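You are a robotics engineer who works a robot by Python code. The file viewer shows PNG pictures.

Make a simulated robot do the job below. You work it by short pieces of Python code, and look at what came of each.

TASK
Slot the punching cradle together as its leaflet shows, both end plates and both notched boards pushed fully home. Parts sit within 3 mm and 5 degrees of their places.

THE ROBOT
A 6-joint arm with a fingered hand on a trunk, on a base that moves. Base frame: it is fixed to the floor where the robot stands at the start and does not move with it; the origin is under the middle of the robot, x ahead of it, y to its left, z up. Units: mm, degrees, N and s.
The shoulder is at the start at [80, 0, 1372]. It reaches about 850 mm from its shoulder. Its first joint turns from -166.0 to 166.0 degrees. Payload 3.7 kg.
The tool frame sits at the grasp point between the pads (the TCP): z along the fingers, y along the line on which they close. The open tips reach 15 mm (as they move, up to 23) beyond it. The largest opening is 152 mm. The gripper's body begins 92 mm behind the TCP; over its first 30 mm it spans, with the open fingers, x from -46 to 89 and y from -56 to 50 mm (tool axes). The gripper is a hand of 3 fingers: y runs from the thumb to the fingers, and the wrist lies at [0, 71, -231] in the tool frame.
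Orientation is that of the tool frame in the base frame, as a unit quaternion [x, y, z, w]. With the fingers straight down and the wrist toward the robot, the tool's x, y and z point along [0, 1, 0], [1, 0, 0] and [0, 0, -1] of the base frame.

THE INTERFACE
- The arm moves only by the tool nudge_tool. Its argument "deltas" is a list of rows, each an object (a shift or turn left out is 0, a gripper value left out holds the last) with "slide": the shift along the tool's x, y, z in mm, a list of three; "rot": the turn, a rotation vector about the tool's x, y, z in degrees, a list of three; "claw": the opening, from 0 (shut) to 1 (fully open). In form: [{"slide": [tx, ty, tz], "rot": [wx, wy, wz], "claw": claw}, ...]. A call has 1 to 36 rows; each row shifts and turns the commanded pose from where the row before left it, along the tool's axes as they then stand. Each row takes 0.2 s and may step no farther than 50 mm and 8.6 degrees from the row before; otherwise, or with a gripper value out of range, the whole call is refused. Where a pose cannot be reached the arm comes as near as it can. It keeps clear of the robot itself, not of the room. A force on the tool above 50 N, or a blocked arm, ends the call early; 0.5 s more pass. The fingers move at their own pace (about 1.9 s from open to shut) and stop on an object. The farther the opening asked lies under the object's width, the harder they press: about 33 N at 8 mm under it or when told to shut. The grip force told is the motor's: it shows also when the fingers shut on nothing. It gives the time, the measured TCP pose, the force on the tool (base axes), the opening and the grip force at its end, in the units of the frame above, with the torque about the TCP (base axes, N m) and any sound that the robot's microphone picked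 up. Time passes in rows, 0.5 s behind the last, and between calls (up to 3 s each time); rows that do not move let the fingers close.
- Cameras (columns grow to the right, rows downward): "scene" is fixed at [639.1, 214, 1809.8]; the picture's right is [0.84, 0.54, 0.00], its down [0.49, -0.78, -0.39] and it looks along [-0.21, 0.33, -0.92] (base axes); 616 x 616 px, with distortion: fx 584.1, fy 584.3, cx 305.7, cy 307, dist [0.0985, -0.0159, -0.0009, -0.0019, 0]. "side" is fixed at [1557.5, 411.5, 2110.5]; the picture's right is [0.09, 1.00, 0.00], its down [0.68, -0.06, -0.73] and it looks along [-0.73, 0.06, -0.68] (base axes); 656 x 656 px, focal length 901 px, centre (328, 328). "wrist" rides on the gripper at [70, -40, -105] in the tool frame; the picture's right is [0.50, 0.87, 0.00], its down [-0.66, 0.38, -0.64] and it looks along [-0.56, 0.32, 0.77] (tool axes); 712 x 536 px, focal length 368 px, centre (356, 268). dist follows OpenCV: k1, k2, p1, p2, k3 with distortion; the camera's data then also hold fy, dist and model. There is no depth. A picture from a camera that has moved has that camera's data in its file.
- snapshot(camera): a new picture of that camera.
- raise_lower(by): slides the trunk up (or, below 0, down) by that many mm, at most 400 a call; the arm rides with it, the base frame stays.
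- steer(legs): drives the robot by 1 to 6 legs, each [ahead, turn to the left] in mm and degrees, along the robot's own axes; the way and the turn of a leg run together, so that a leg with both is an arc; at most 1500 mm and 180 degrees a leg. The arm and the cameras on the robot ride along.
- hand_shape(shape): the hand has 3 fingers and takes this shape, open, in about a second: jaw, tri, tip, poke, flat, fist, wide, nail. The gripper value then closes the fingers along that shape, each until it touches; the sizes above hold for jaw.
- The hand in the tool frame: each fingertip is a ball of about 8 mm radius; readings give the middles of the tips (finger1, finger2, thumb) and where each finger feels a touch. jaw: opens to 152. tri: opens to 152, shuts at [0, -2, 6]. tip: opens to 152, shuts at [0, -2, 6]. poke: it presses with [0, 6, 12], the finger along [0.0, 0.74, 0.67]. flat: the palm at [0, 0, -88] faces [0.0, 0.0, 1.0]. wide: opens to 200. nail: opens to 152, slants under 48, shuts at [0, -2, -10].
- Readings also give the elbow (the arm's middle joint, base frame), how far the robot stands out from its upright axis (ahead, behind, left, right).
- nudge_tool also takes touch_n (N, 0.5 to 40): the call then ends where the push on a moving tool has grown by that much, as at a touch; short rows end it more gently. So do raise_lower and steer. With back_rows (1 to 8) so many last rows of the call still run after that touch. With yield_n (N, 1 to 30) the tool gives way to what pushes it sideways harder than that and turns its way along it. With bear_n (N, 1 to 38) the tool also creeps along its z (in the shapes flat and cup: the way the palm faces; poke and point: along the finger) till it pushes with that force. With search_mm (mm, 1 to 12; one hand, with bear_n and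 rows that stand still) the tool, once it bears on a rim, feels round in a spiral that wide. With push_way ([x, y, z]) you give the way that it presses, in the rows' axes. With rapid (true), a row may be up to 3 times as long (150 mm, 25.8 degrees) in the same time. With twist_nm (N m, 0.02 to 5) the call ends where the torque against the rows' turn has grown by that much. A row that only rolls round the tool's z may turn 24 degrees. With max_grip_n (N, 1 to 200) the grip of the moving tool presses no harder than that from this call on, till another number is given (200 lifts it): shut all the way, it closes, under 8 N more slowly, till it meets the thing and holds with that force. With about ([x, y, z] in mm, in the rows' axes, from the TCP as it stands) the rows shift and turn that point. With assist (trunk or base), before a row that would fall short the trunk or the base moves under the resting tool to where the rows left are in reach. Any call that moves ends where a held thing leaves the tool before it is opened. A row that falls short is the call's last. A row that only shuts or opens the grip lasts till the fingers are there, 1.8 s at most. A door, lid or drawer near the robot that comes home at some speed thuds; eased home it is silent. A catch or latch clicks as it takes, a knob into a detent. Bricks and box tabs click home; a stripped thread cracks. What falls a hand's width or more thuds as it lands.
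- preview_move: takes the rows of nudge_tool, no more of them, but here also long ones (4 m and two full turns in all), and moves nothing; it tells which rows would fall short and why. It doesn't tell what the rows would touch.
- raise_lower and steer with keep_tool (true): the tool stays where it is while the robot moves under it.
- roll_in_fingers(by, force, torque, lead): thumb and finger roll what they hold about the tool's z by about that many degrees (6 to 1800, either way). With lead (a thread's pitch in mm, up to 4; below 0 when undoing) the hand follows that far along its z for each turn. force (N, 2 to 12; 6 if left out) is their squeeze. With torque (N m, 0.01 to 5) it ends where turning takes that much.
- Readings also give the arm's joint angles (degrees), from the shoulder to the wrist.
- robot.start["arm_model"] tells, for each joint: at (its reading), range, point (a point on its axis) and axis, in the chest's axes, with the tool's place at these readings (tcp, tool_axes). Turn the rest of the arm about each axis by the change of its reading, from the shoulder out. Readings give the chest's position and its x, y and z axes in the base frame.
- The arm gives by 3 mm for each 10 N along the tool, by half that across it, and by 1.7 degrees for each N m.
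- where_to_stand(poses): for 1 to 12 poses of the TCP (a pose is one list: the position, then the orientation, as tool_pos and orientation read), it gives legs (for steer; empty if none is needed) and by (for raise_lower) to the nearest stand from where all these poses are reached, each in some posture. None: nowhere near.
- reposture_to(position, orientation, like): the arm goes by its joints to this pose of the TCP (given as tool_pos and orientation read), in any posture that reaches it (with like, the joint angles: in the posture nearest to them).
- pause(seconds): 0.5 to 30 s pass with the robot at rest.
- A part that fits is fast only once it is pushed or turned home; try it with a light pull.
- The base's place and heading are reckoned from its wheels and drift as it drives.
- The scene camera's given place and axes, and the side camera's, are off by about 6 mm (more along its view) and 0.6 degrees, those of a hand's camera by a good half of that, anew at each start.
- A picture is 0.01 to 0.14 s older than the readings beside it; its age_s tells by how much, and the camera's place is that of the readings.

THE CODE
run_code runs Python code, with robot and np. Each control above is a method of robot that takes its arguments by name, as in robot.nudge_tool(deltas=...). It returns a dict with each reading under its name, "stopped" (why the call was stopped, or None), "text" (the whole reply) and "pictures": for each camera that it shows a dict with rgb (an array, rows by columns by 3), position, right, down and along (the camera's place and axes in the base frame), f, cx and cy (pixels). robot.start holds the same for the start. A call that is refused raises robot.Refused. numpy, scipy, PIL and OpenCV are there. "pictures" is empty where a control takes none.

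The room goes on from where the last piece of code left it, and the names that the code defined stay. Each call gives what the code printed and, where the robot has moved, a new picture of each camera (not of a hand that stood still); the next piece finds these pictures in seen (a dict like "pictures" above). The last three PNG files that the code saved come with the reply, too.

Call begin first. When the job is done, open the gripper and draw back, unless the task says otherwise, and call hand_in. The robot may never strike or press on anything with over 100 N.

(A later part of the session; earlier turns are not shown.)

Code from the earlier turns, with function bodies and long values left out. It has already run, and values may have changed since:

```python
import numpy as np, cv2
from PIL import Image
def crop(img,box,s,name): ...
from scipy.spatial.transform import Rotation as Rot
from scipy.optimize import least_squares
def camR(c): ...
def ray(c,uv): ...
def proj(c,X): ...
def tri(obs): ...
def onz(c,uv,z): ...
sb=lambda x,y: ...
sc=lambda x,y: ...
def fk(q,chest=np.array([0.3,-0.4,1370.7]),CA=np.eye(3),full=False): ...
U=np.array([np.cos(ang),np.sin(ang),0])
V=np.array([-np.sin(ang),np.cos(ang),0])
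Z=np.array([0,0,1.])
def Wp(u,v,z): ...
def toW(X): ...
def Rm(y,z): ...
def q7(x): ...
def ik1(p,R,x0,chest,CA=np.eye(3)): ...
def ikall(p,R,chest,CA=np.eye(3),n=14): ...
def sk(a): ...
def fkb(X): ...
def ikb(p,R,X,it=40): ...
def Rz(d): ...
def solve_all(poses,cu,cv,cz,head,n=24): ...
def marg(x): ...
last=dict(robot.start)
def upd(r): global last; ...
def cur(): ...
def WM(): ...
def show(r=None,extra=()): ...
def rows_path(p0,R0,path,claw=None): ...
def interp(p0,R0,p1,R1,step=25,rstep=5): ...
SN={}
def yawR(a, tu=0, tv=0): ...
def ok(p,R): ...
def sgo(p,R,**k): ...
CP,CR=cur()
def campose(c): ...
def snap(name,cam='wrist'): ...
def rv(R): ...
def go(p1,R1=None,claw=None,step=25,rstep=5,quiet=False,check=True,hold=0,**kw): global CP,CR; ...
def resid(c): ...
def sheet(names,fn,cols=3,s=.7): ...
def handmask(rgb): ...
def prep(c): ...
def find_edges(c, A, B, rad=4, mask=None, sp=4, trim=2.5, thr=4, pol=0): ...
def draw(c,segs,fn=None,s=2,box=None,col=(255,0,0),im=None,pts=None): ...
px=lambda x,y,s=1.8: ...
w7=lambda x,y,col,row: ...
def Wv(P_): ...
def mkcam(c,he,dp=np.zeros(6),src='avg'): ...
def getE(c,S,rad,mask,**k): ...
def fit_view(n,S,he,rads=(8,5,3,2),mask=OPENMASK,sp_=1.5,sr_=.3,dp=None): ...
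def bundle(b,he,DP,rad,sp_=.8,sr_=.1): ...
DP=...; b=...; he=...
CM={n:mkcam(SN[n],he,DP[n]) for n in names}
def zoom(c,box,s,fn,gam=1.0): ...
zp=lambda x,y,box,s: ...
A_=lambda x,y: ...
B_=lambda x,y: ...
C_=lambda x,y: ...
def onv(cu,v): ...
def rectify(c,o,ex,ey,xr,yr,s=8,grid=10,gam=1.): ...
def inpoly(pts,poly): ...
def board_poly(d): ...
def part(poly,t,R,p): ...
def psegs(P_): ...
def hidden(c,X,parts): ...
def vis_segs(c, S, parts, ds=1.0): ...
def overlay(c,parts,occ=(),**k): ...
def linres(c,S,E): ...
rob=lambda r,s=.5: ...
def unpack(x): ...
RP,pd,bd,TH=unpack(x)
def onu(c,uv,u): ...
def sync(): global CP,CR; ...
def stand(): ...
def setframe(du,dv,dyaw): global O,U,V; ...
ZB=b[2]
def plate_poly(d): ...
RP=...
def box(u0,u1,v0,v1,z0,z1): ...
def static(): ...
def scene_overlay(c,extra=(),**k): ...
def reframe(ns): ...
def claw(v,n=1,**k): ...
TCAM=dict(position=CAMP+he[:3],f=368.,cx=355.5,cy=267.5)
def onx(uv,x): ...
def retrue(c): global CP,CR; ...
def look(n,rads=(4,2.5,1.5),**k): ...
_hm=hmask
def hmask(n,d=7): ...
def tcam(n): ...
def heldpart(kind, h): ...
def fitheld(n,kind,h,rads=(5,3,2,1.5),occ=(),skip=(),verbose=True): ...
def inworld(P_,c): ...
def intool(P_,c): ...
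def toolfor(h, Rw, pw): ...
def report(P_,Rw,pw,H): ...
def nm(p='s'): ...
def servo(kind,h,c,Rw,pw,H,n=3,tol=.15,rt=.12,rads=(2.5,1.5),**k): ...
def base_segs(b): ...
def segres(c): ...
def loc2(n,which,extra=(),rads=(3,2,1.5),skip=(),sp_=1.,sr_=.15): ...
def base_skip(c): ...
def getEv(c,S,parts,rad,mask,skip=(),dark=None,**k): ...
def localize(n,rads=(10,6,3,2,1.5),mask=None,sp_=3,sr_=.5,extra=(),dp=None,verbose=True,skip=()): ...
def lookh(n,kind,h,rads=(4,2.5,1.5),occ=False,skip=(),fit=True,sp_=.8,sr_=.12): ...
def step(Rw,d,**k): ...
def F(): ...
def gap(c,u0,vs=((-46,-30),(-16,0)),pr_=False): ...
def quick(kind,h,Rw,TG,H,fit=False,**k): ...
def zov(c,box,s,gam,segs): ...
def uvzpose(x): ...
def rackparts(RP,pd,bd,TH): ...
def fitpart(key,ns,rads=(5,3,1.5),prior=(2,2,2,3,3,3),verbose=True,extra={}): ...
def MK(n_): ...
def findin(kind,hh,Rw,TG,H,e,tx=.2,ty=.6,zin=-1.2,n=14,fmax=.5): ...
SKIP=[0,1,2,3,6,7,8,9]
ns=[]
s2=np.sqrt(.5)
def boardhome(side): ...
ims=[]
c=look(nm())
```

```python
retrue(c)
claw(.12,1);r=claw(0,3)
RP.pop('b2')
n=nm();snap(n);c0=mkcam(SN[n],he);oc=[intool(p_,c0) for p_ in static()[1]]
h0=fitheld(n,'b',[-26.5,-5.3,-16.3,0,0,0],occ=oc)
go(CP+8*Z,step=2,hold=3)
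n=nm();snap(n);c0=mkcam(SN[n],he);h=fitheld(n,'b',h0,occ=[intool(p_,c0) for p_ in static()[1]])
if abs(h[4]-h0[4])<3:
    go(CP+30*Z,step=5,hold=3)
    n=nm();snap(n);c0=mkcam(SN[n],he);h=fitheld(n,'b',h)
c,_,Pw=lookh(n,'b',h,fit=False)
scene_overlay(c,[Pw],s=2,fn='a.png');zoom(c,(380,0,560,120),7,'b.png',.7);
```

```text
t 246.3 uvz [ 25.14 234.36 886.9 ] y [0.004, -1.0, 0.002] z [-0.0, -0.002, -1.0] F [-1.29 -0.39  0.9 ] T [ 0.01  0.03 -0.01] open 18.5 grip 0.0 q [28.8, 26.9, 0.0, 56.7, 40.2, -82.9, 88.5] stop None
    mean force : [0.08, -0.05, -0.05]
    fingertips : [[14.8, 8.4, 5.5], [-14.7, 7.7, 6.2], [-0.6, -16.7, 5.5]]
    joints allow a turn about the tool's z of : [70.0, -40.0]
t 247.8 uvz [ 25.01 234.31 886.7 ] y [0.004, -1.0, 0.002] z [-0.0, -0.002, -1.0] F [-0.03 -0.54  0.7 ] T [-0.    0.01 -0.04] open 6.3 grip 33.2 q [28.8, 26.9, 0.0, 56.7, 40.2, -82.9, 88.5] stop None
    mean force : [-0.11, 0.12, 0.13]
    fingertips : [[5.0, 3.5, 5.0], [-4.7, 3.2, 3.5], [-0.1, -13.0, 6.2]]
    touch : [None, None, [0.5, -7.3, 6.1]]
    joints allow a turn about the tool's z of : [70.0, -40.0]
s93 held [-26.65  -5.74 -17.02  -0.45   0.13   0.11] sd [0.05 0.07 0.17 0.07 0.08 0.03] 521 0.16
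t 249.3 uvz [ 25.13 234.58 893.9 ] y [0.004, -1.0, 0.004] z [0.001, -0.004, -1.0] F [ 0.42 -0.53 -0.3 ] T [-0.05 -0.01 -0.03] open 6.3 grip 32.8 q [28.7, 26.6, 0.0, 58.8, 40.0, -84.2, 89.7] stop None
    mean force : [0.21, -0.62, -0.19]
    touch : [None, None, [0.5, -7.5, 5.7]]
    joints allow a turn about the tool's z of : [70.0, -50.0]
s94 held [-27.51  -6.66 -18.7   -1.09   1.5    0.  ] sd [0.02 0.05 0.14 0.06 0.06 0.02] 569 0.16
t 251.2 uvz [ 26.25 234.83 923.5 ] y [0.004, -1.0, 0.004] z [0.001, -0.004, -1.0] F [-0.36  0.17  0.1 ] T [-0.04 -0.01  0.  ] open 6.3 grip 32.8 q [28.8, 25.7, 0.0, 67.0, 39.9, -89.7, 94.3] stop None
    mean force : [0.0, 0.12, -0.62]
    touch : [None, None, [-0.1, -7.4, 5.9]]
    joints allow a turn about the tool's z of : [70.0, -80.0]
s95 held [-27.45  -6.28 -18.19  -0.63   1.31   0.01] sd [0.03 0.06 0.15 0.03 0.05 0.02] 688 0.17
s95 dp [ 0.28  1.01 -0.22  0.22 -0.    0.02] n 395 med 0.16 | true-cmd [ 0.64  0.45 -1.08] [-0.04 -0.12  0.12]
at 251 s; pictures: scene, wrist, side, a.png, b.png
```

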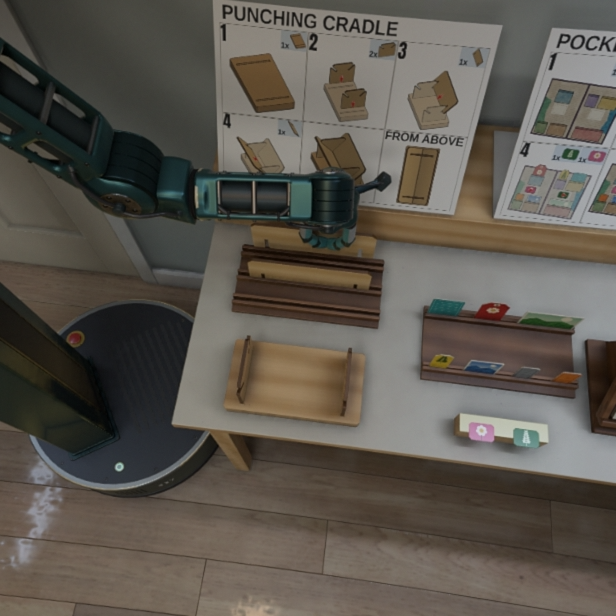

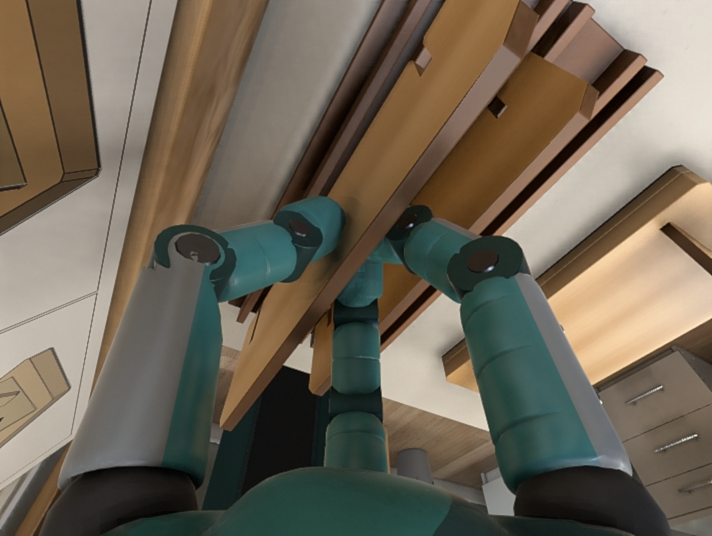

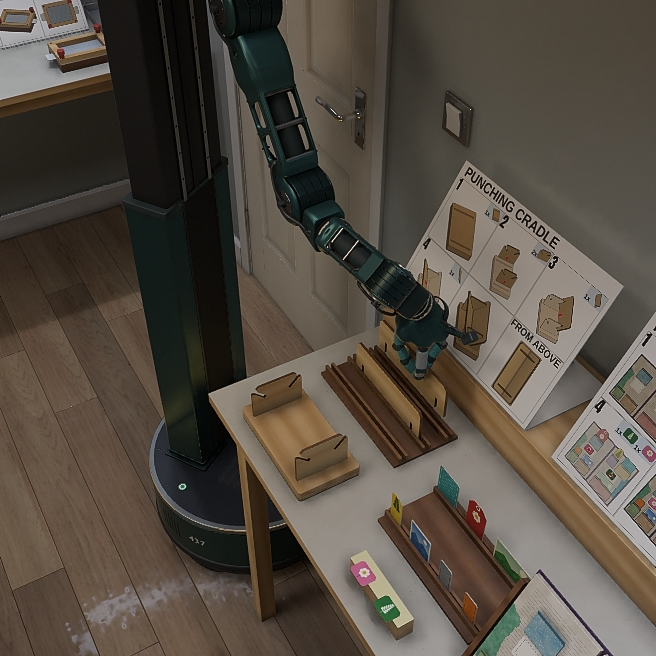

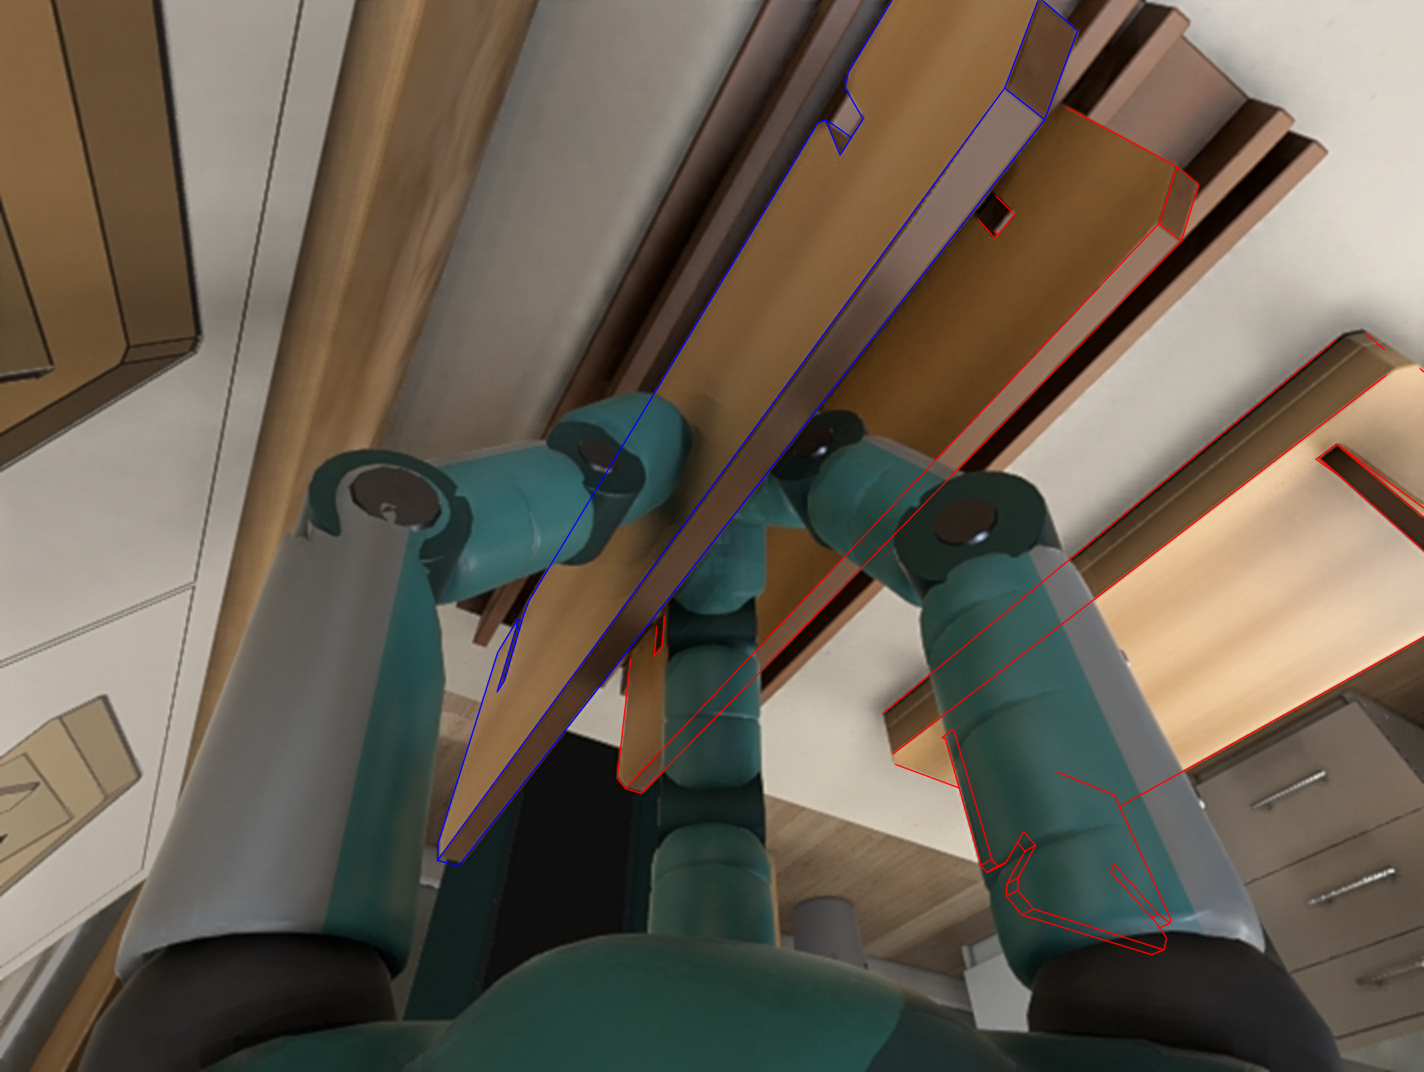

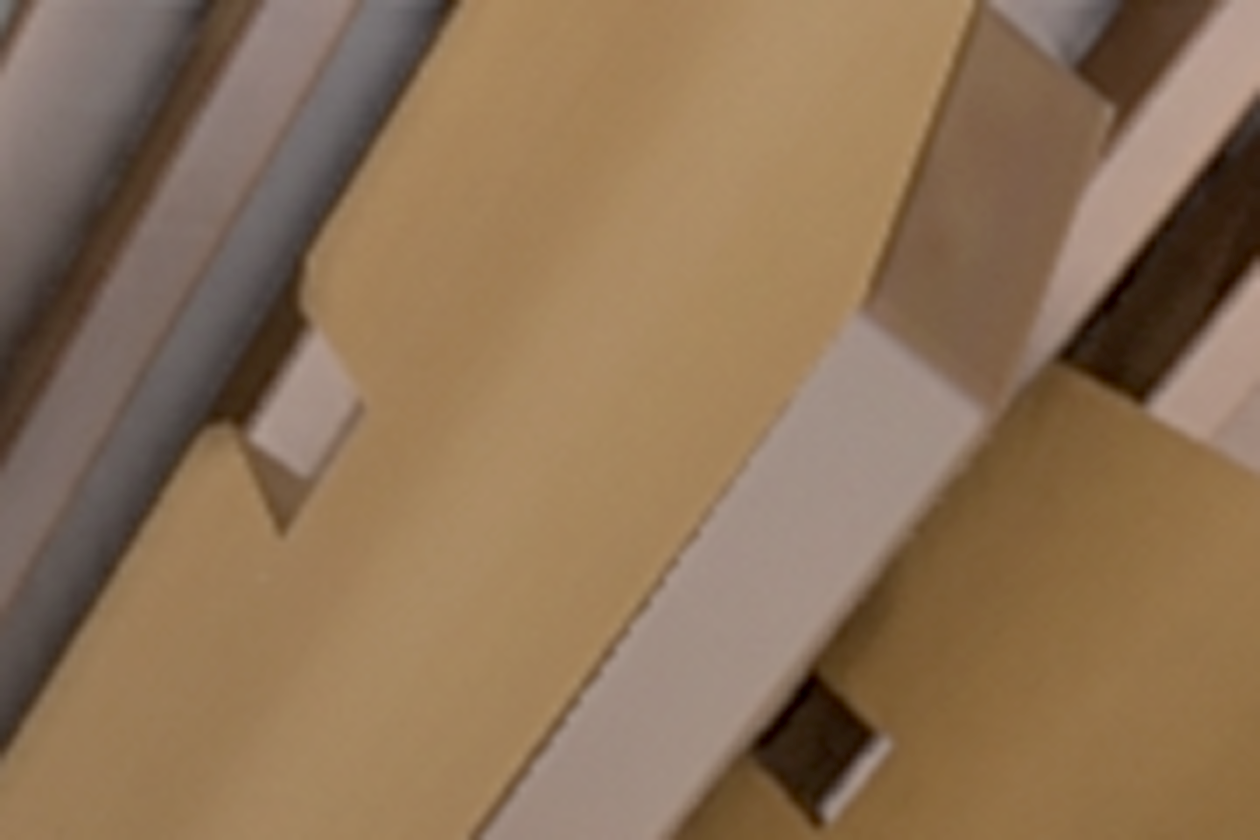

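```python
def hp2(x):
    d=bd.copy();d[5]=x[7];d[3]=x[8];d[4]=x[9];R=Rot.from_rotvec(np.radians(x[3:6])).as_matrix()@np.diag([1,-1,-1.]);return part(board_poly(d),x[6],R,x[:3])
cT=tcam(n);m=hmask(n)
for ysd in(.05,3):
    x=np.r_[h,TH,bd[5],bd[3],bd[4]];x0=x.copy();x0[1]=-5.6
    for rad in(2.5,1.5,1.5):
        P_=hp2(x);E=getEv(cT,psegs(P_),[P_],rad,m,trim=2,sp=2)
        s=least_squares(lambda x:np.r_[rob(linres(cT,psegs(hp2(x)),E)),(x-x0)/[3,ysd,3,3,3,3,1,3,1,1]],x,max_nfev=20);x=s.x
    print(x,'sd',np.sqrt(np.diag(np.linalg.inv(s.jac.T@s.jac))),s.cost)
```

```text
[-27.    -5.58 -16.55  -0.44   0.68   0.23   5.94  76.81   6.68  45.66] sd [0.04 0.04 0.11 0.07 0.08 0.03 0.02 0.53 0.09 0.34] 82.65159358847897
[-26.94  -5.44 -16.24  -0.39   0.57   0.27   5.97  76.82   6.67  45.71] sd [0.06 0.1  0.24 0.07 0.11 0.04 0.03 0.52 0.09 0.34] 82.71436897606411
at 251 s; pictures: none, as the robot has not moved
```

```python
TH=5.95;bd[3]=6.65;bd[5]=76.7;bd[4]=45.6;HB=76.7
h=fitheld(n,'b',x[:6],rads=(2,1.5))
retrue(c)
go(Wp(27,232,985),yawR(0),step=8,quiet=True)
go(Wp(27,150,995),yawR(0,-20),step=10,rstep=3,quiet=True)
RwF,TGF=boardhome(1)
p,R=toolfor(h,RwF,TGF+RwF[:,2]*90);print(toW(p))
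go(p,R,step=8,rstep=3,hold=3)
c,h,Pw=lookh(nm(),'b',h);e,a=report(Pw,RwF,TGF,HB)
scene_overlay(c,[Pw],s=2,fn='a.png');
```

```text
s95 held [-26.98  -5.5  -16.36  -0.39   0.63   0.25] sd [0.04 0.05 0.14 0.03 0.06 0.02] 678 0.11
[ 27.31 104.41 971.56]
t 258.1 uvz [ 25.67 103.75 972.4 ] y [0.0, -0.713, 0.701] z [-0.014, -0.701, -0.713] F [-0.18  0.09 -0.8 ] T [ 0.   -0.02 -0.02] open 6.1 grip 32.9 q [22.4, 27.1, 0.0, 71.7, -4.4, -100.1, 100.0] stop None
    mean force : [0.06, -0.2, -0.5]
    touch : [None, None, [0.6, -8.2, 6.6]]
    joints allow a turn about the tool's z of : [70.0, -60.0]
s96 held [-26.83  -4.39 -13.07   0.36   0.24   0.92] sd [0.06 0.07 0.18 0.04 0.07 0.03] 700 0.19
s96 dp [ 1.44  0.66 -0.14  0.24 -0.06  0.06] n 202 med 0.15 | true-cmd [-0.06  0.43  1.05] [ 0.4  -0.14 -0.23]
bottom-edge middle off (along, normal, up) [-0.51  0.04 87.83] turn about (along,normal,up) [ 1.15  0.46 -0.94]
at 258 s; pictures: scene, wrist, side, a.png
```

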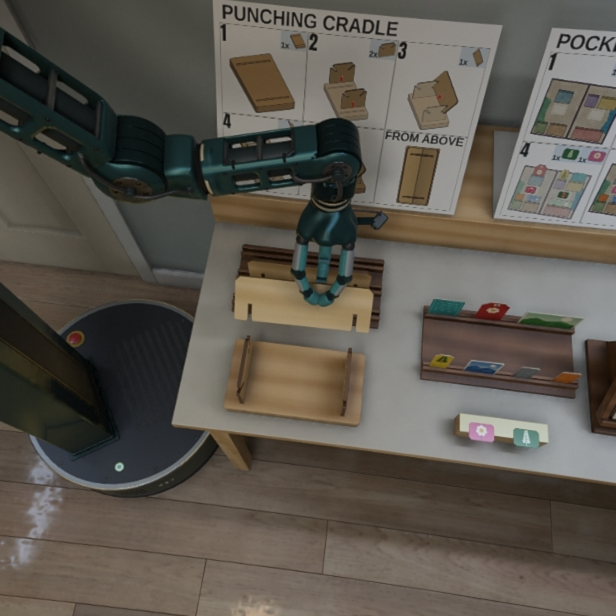

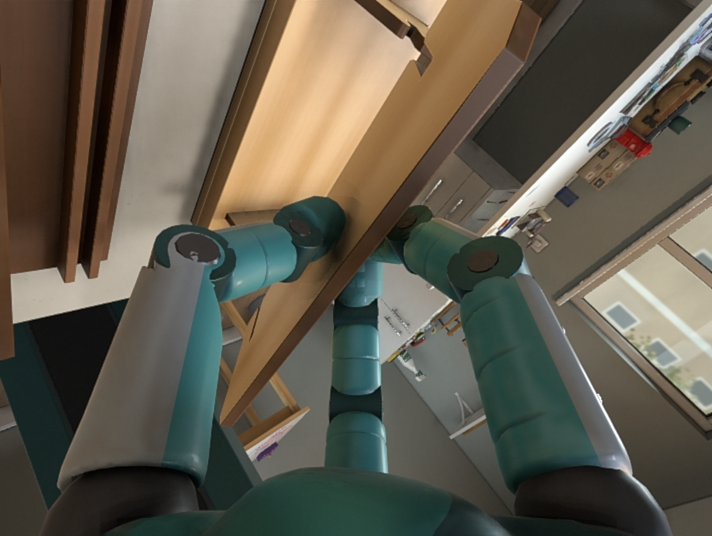

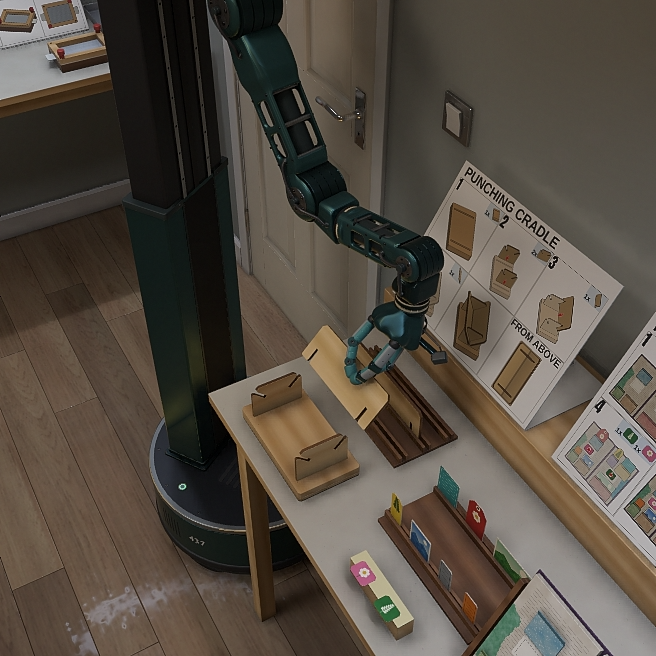

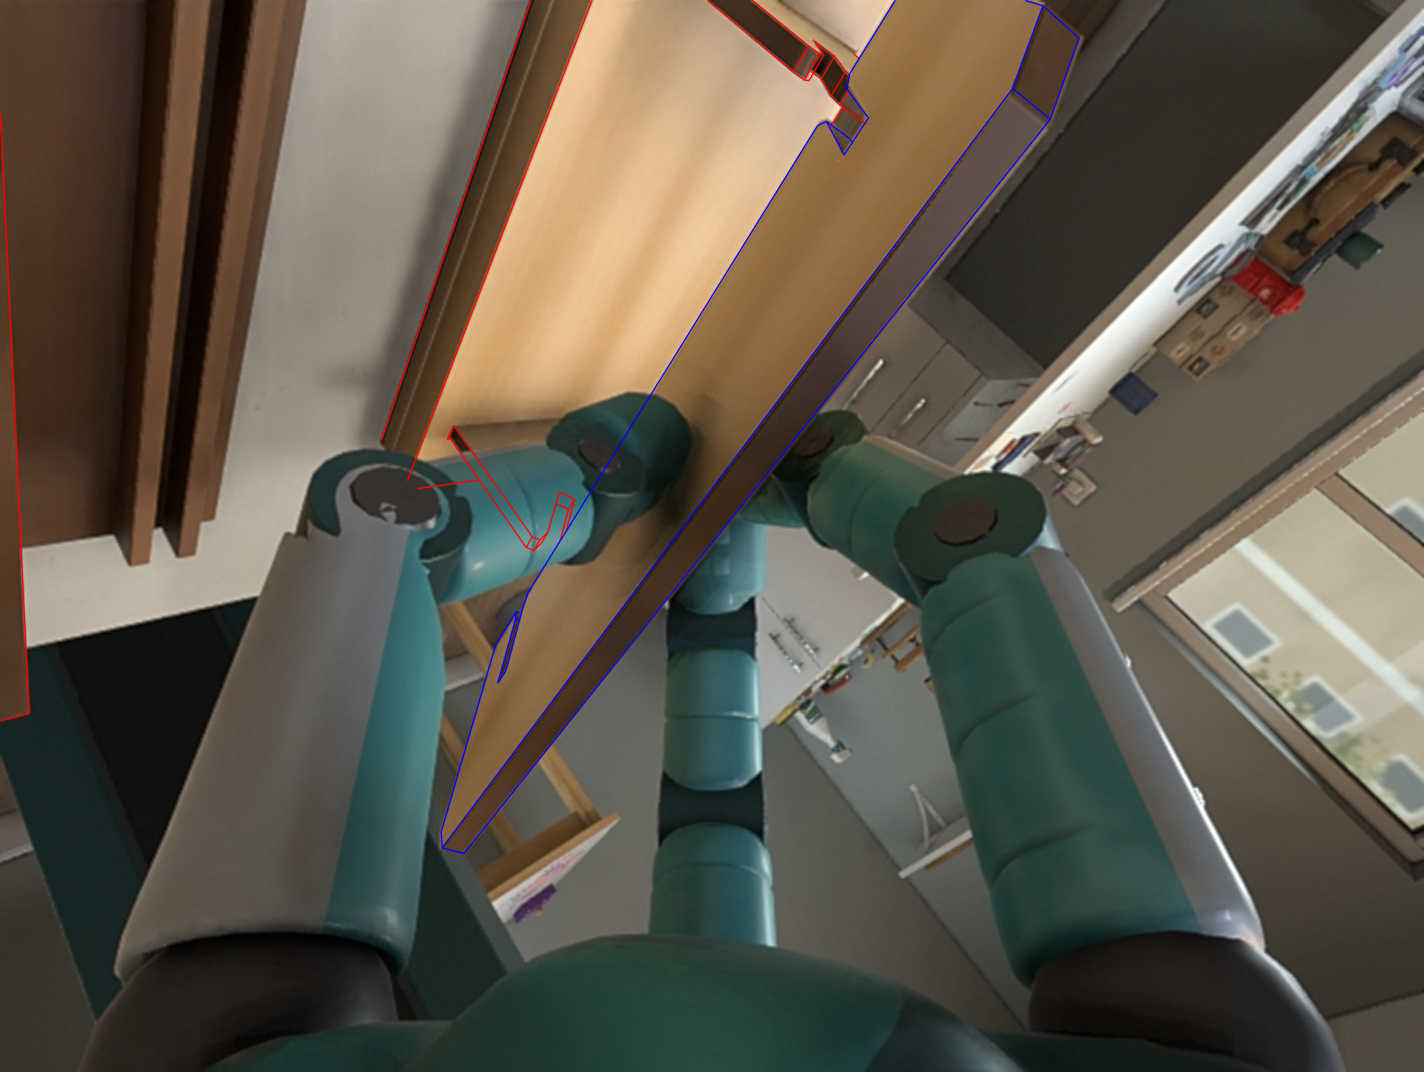

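```python
GP=np.array([0,-5.5,5.5])
def gpos(h): return Rot.from_rotvec(np.radians(h[3:6])).as_matrix().T@(GP-h[:3])
hB=np.array([-26.98,-5.5,-16.36,-.39,.63,.25]);GREF=gpos(hB);print(GREF)
def fitheld2(n,kind,h,rads=(4,2.5,1.5),occ=(),verbose=True,gs=.05):
    c=tcam(n);m=hmask(n);h0=np.array(h,float);h=h0.copy()
    for rad in rads:
        P_=heldpart(kind,h);E=getEv(c,psegs(P_),[P_]+list(occ),rad,m,trim=2,sp=2)
        s=least_squares(lambda x:np.r_[rob(linres(c,psegs(heldpart(kind,x)),E),max(.5,rad/4)),(gpos(x)-GREF)/gs,(x-h0)[3:]/2],h,max_nfev=15);h=s.x
    r=linres(c,psegs(heldpart(kind,h)),E)
    if verbose: print(n,'held',h,'grip',gpos(h)-GREF,len(r),round(float(np.median(abs(r))),2))
    return h
def repb(Pw,Rw,TG):
    o={}
    for nme,x_ in(('L',-85),('R',85)):
        for k_,z_ in(('foot',-HB),('end',-bd[4])):
            q=np.array([x_,0,z_]);o[nme+k_]=Rw.T@(Pw['p']+Pw['R']@q-TG)-q
    a=rv(Rw.T@Pw['R']);print('  ',' '.join('%s %s'%(k_,np.round(v,1).tolist()) for k_,v in o.items()),'a',a)
    return o,a
def lookb(h,Rw,TG,n=None,verbose=False):
    if n is None: n=nm();snap(n)
    c0=mkcam(SN[n],he);h=fitheld2(n,'b',h,occ=[intool(p_,c0) for p_ in sum(static(),[])],verbose=verbose)
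    c=localize(n,rads=(3.5,2,1.5),mask=hmask(n),sp_=.8,sr_=.12,extra=[inworld(heldpart('b',h),c0)],verbose=verbose)
    Pw=inworld(heldpart('b',h),c)
    print(n,'F',Rw.T@np.array(last.get('mean force',last['wrist_force'])),'T',Rw.T@np.array(last['ft_torque']),'h',h[3:],'dp',DP[n],last['stopped'] or '',[(k_,v) for k_,v in last.items() if 'sound' in k_ or 'hear' in k_] or '')
    o,a=repb(Pw,Rw,TG);return c,h,Pw,o,a
c,h,Pw,o,a=lookb(hB,RwF,TGF,n='s96',verbose=True)
scene_overlay(c,[Pw],s=3,box=(200,0,560,440),fn='a.png');
```

```text
[26.74 -0.27 22.15]
s96 held [-27.31  -5.55 -16.04  -0.14   1.46   0.54] grip [0.01 0.01 0.07] 707 0.19
s96 dp [ 1.43  0.66 -0.15  0.24 -0.06  0.06] n 206 med 0.15 | true-cmd [-0.08  0.43  1.04] [ 0.39 -0.15 -0.24]
s96 F [-0.03  0.21 -0.5 ] T [ 0.   -0.   -0.03] h [-0.14  1.46  0.54] dp [ 1.43  0.66 -0.15  0.24 -0.06  0.06]  
   Lfoot [0.7, 1.3, 89.7] Lend [0.3, 1.0, 89.7] Rfoot [0.6, -0.4, 91.9] Rend [0.2, -0.7, 91.9] a [ 0.64 -0.76 -0.57]
at 258 s; pictures: a.png
```

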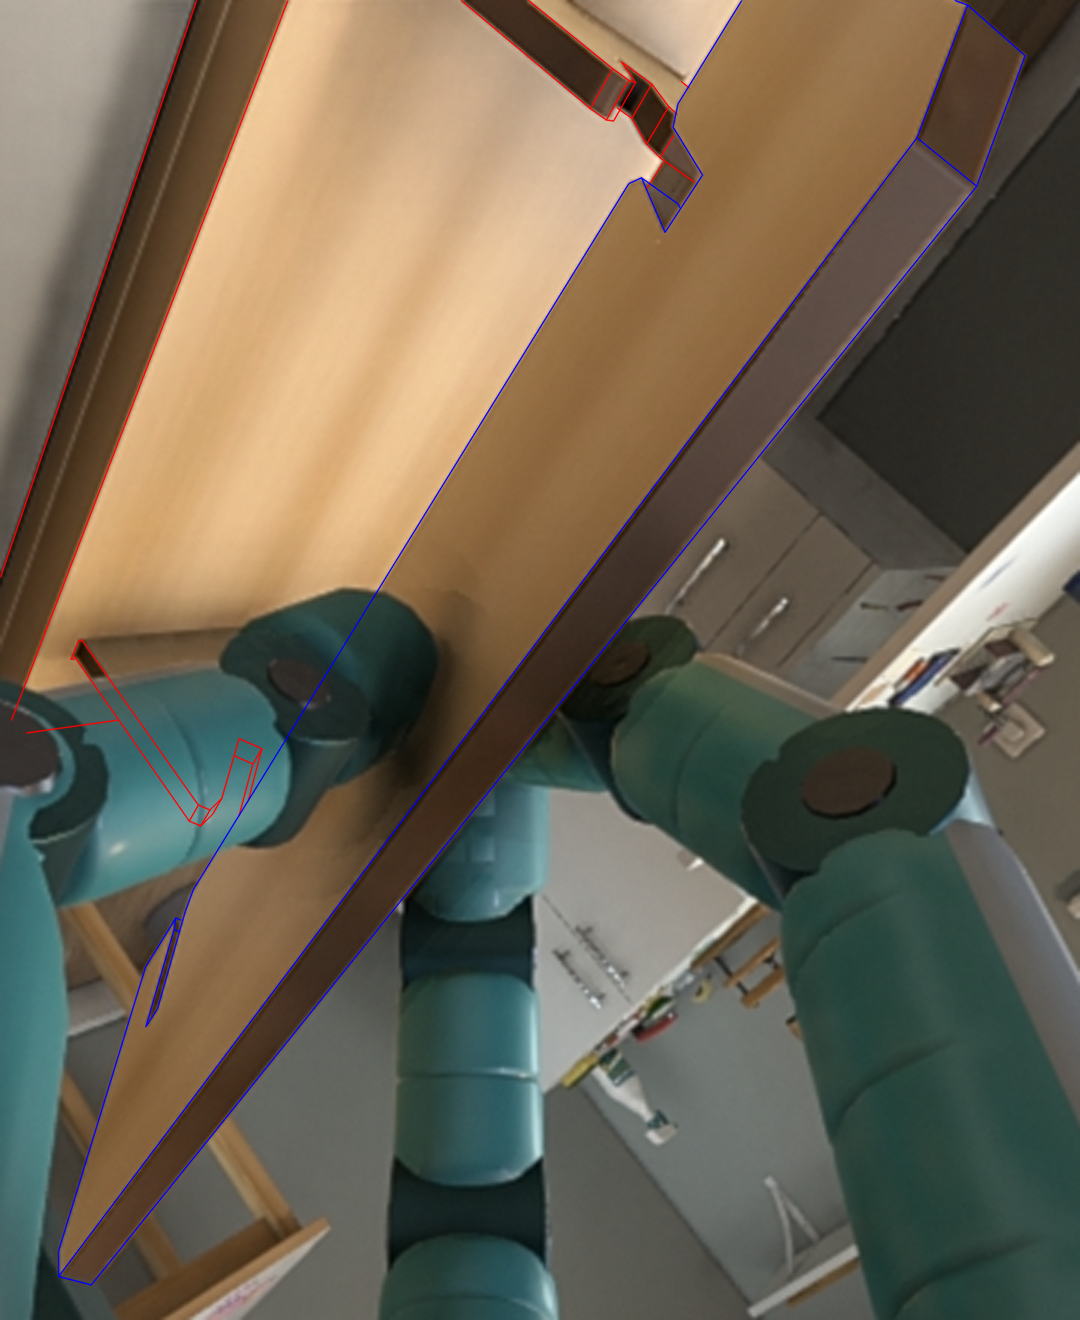

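```python
def fixcam(pic,d):
    c=dict(pic);piv=Wp(0,60,860);dR=Rot.from_rotvec(np.radians(d[3:6])).as_matrix()
    c['position']=piv+dR@(np.array(pic['position'])-piv)+d[:3]@WM();M=camR(pic)@dR.T;c.update(right=M[0],down=M[1],along=M[2]);return c
def fsnap(cam):
    pic=dict(robot.snapshot(camera=cam)['pictures'][cam]);pic['cx']-=.5;pic['cy']-=.5;prep(pic);return pic
def fmask(pic):
    f=cv2.GaussianBlur(pic['rgb'],(0,0),.8).astype(int);m=(((f[...,1]-f[...,0])>3)|(f.max(2)<22)).astype(np.uint8)
    return cv2.dilate(cv2.morphologyEx(m,cv2.MORPH_OPEN,np.ones((2,2),np.uint8)),np.ones((5,5),np.uint8))
FD={}
def floc(cam,pic,extra=(),rads=(2,1.5),verbose=True):
    ps,occ=static();S=np.concatenate([base_segs(b)]+[psegs(p_) for p_ in ps]);d=FD[cam].copy();m=fmask(pic)
    for rad in rads:
        c=fixcam(pic,d);E=getEv(c,S,ps+occ+list(extra),rad,m,skip=[i for i in base_skip(c) if i>=12]+SKIP,trim=1.5,sp=1.5)
        d=least_squares(lambda x:np.r_[rob(linres(fixcam(pic,x),S,E),max(.4,rad/4)),(x-FD[cam])/[3,3,3,.2,.2,.2]],d,max_nfev=15).x
    c=fixcam(pic,d);c['m']=m;c['d']=d
    if verbose: print(cam,d,round(float(np.median(abs(linres(c,S,E)))),2))
    return c
FP={k:fsnap(k) for k in('scene','side')}
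# first guess from the slot corners seen at the start
for cam,uvs in(('scene',[sb(257,657),sb(208,942),sb(739,714),sb(710,1004),sb(315,295),sb(777,348)]),('side',[sc(358,430),sc(119,528),sc(585,735),sc(333,850),sc(665,275),sc(904,562)])):
    X=Wv([(-85.1,51.5,ZB),(-85.1,-51.5,ZB),(85.1,51.5,ZB),(85.1,-51.5,ZB),(-85,187,857),(85,187,857)])
    s=least_squares(lambda d:np.r_[(proj(fixcam(FP[cam],d),X)-uvs).ravel()/.5,d/[20,20,20,.7,.7,.7]],np.zeros(6));FD[cam]=s.x;print(cam,s.x,s.fun[:12])
FC={k:floc(k,FP[k],[Pw]) for k in FP}
for k in FC: FD[k]=FC[k]['d']
FB={'scene':(205,235,405,435),'side':(230,310,430,510)}
def fsheet(FC,extra,fn,s=4.5): Image.fromarray(np.hstack([scene_overlay(FC[k],extra,s=s,box=FB[k]) for k in FC])).save(fn)
fsheet(FC,[Pw],'a.png')
```

```text
scene [ 4.96  7.9   8.18  0.23  0.09 -0.18] [ 0.45 -0.3   0.09  0.24 -0.15 -0.12 -0.28  0.29 -0.16 -0.01  0.08 -0.14]
side [-11.19   2.73   4.67  -0.06  -0.22   0.37] [ 0.68 -0.54 -0.49  0.68  0.35 -0.35 -0.09 -0.31 -0.52  0.03  0.05  0.47]
scene [ 4.66  8.97  5.63  0.05 -0.14 -0.15] 0.16
side [-15.75   5.5   -0.92  -0.17   0.1    0.45] 0.13
at 258 s; pictures: a.png
```

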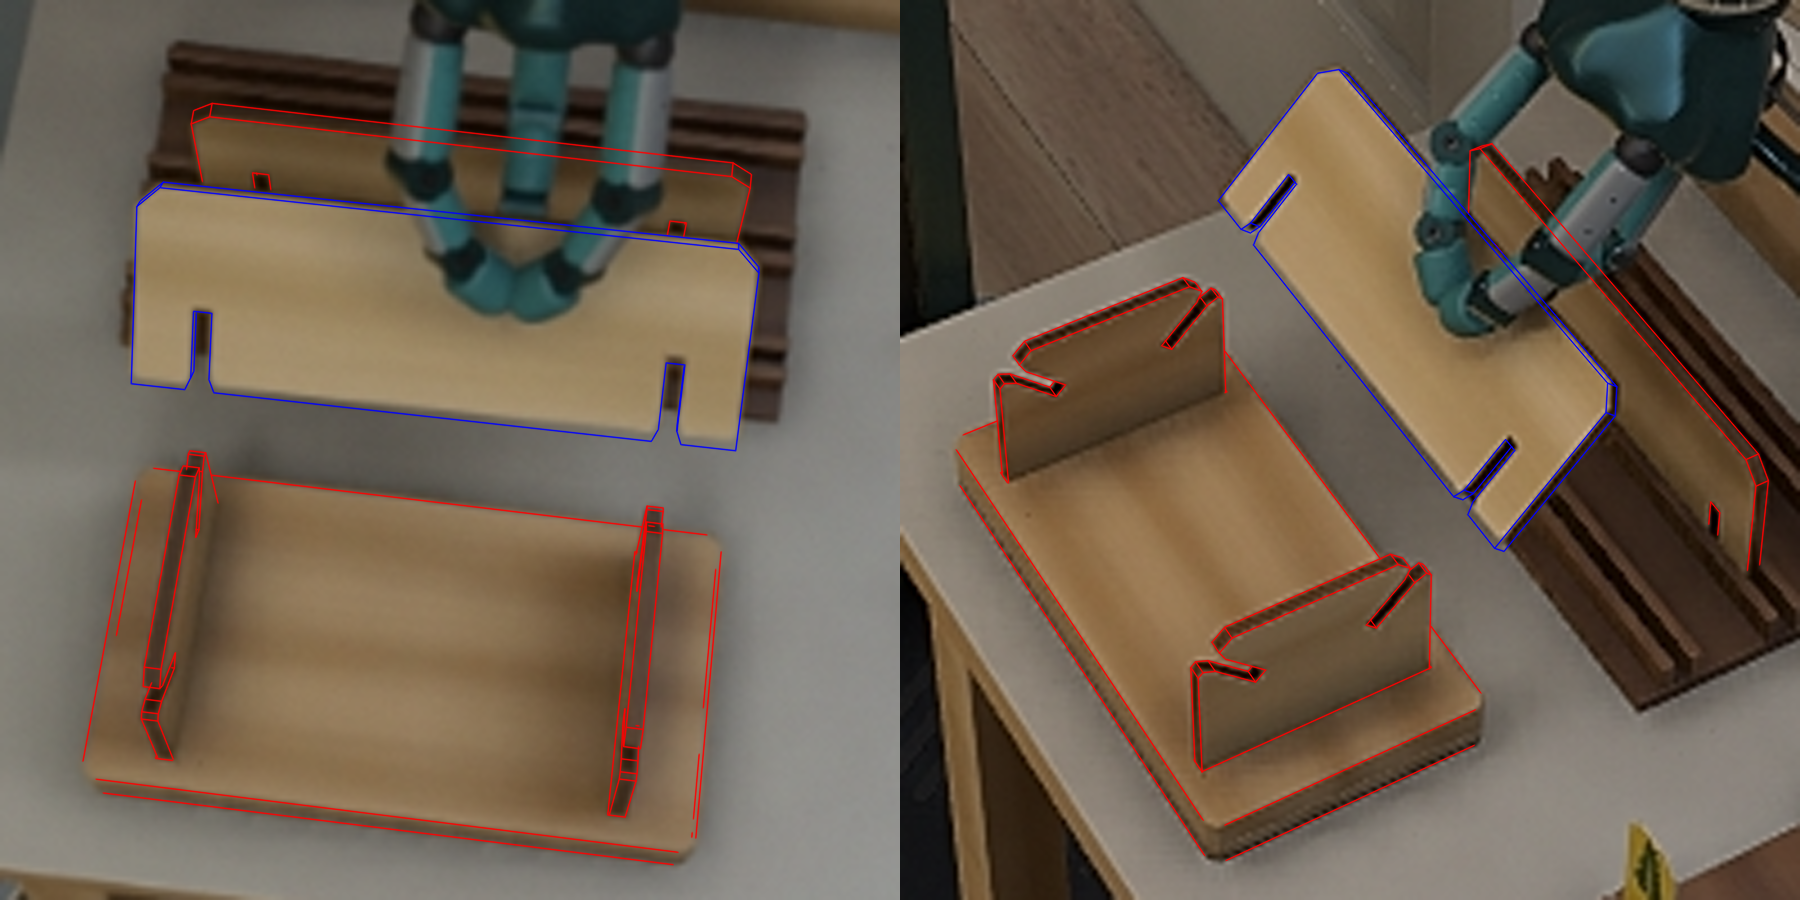

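```python
def lookb(h,Rw,TG,n=None,verbose=False,fixed=True):
    global FC
    if n is None: n=nm();snap(n)
    c0=mkcam(SN[n],he);allp=sum(static(),[])
    h=fitheld2(n,'b',h,occ=[intool(p_,c0) for p_ in allp],verbose=verbose,rads=(3,1.5))
    c=localize(n,rads=(3.5,2,1.5),mask=hmask(n),sp_=.8,sr_=.12,extra=[inworld(heldpart('b',h),c0)],verbose=verbose)
    if fixed:
        FC={}
        for k in('scene','side'):
            pic=fsnap(k);FC[k]=fixcam(pic,FD[k]);FC[k]['m']=fmask(pic)
        cT=tcam(n);m=hmask(n);h0=h.copy()
        for rad in(1.5,1.2):
            P_=heldpart('b',h);Pw=inworld(P_,c);E=getEv(cT,psegs(P_),[P_]+[intool(p_,c) for p_ in allp],rad+.3,m,trim=2,sp=5)
            Ef={k:getEv(FC[k],psegs(Pw),[Pw]+allp,rad,FC[k]['m'],trim=1.5,sp=1.5) for k in FC}
            def f(x):
                P_=heldpart('b',x);S=psegs(inworld(P_,c))
                return np.concatenate([rob(linres(cT,psegs(P_),E),.7)]+[rob(linres(FC[k],S,Ef[k]),.4) for k in FC]+[(gpos(x)-GREF)/.06,(x-h0)[3:]/2])
            h=least_squares(f,h,max_nfev=12).x
    Pw=inworld(heldpart('b',h),c)
    print(n,'F',Rw.T@np.array(last.get('mean force',last['wrist_force'])),'T',Rw.T@np.array(last['ft_torque']),'h',h[3:],'dp',DP[n],last['stopped'] or '',[(k_,v) for k_,v in last.items() if 'sound' in k_ or 'hear' in k_] or '')
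    o,a=repb(Pw,Rw,TG);return c,h,Pw,o,a
def moveb(c,Pw,Rw,TG,depth,gain=1.,rgain=1.,bias=(0,0),**k):
    # turn about the middle between the notches, then shift
    q=np.array([0,0,-60.]);piv=Pw['p']+Pw['R']@q;a=rv(Rw.T@Pw['R']);e=Rw.T@(piv-TG)-q
    dR=Rot.from_rotvec(-np.radians(Rw@a)*rgain).as_matrix()
    return go(piv+dR@(c['P']-piv)+(CP-c['P'])+Rw@[(bias[0]-e[0])*gain,(bias[1]-e[1])*gain,depth-e[2]],dR@CR,step=k.pop('step',2.5),hold=k.pop('hold',3),quiet=True,**k)
c,h,Pw,o,a=lookb(h,RwF,TGF)
moveb(c,Pw,RwF,TGF,76);c,h,Pw,o,a=lookb(h,RwF,TGF)
moveb(c,Pw,RwF,TGF,66,gain=.8,rgain=.5);c,h,Pw,o,a=lookb(h,RwF,TGF)
fsheet(FC,[Pw],'a.png');scene_overlay(c,[Pw],s=3,box=(200,0,560,440),fn='b.png');
```

```text
s97 F [-0.03  0.21 -0.5 ] T [ 0.   -0.   -0.03] h [-0.13  1.45  0.54] dp [ 1.43  0.66 -0.18  0.23 -0.06  0.06]  
   Lfoot [0.7, 1.4, 89.7] Lend [0.3, 1.0, 89.7] Rfoot [0.7, -0.3, 91.9] Rend [0.3, -0.7, 91.9] a [ 0.64 -0.75 -0.57]
s98 F [-0.05  0.66 -0.23] T [ 0.    0.01 -0.01] h [-0.12  1.4   0.55] dp [ 0.75  2.08  0.13  0.08 -0.06  0.02]  
   Lfoot [0.9, 0.9, 75.8] Lend [0.9, 0.9, 75.8] Rfoot [0.9, 0.9, 76.0] Rend [0.9, 1.0, 76.0] a [-0.13 -0.05  0.02]
s99 F [ 0.14  0.63 -0.36] T [ 0.02  0.   -0.01] h [-0.1   1.46  0.56] dp [-0.53  0.97 -0.19  0.1   0.03 -0.02]  
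   Lfoot [-2.2, -0.7, 66.3] Lend [-2.2, -0.6, 66.3] Rfoot [-2.2, -0.6, 66.2] Rend [-2.2, -0.5, 66.2] a [-0.1   0.04  0.04]
at 262 s; pictures: scene, wrist, side, a.png, b.png
```

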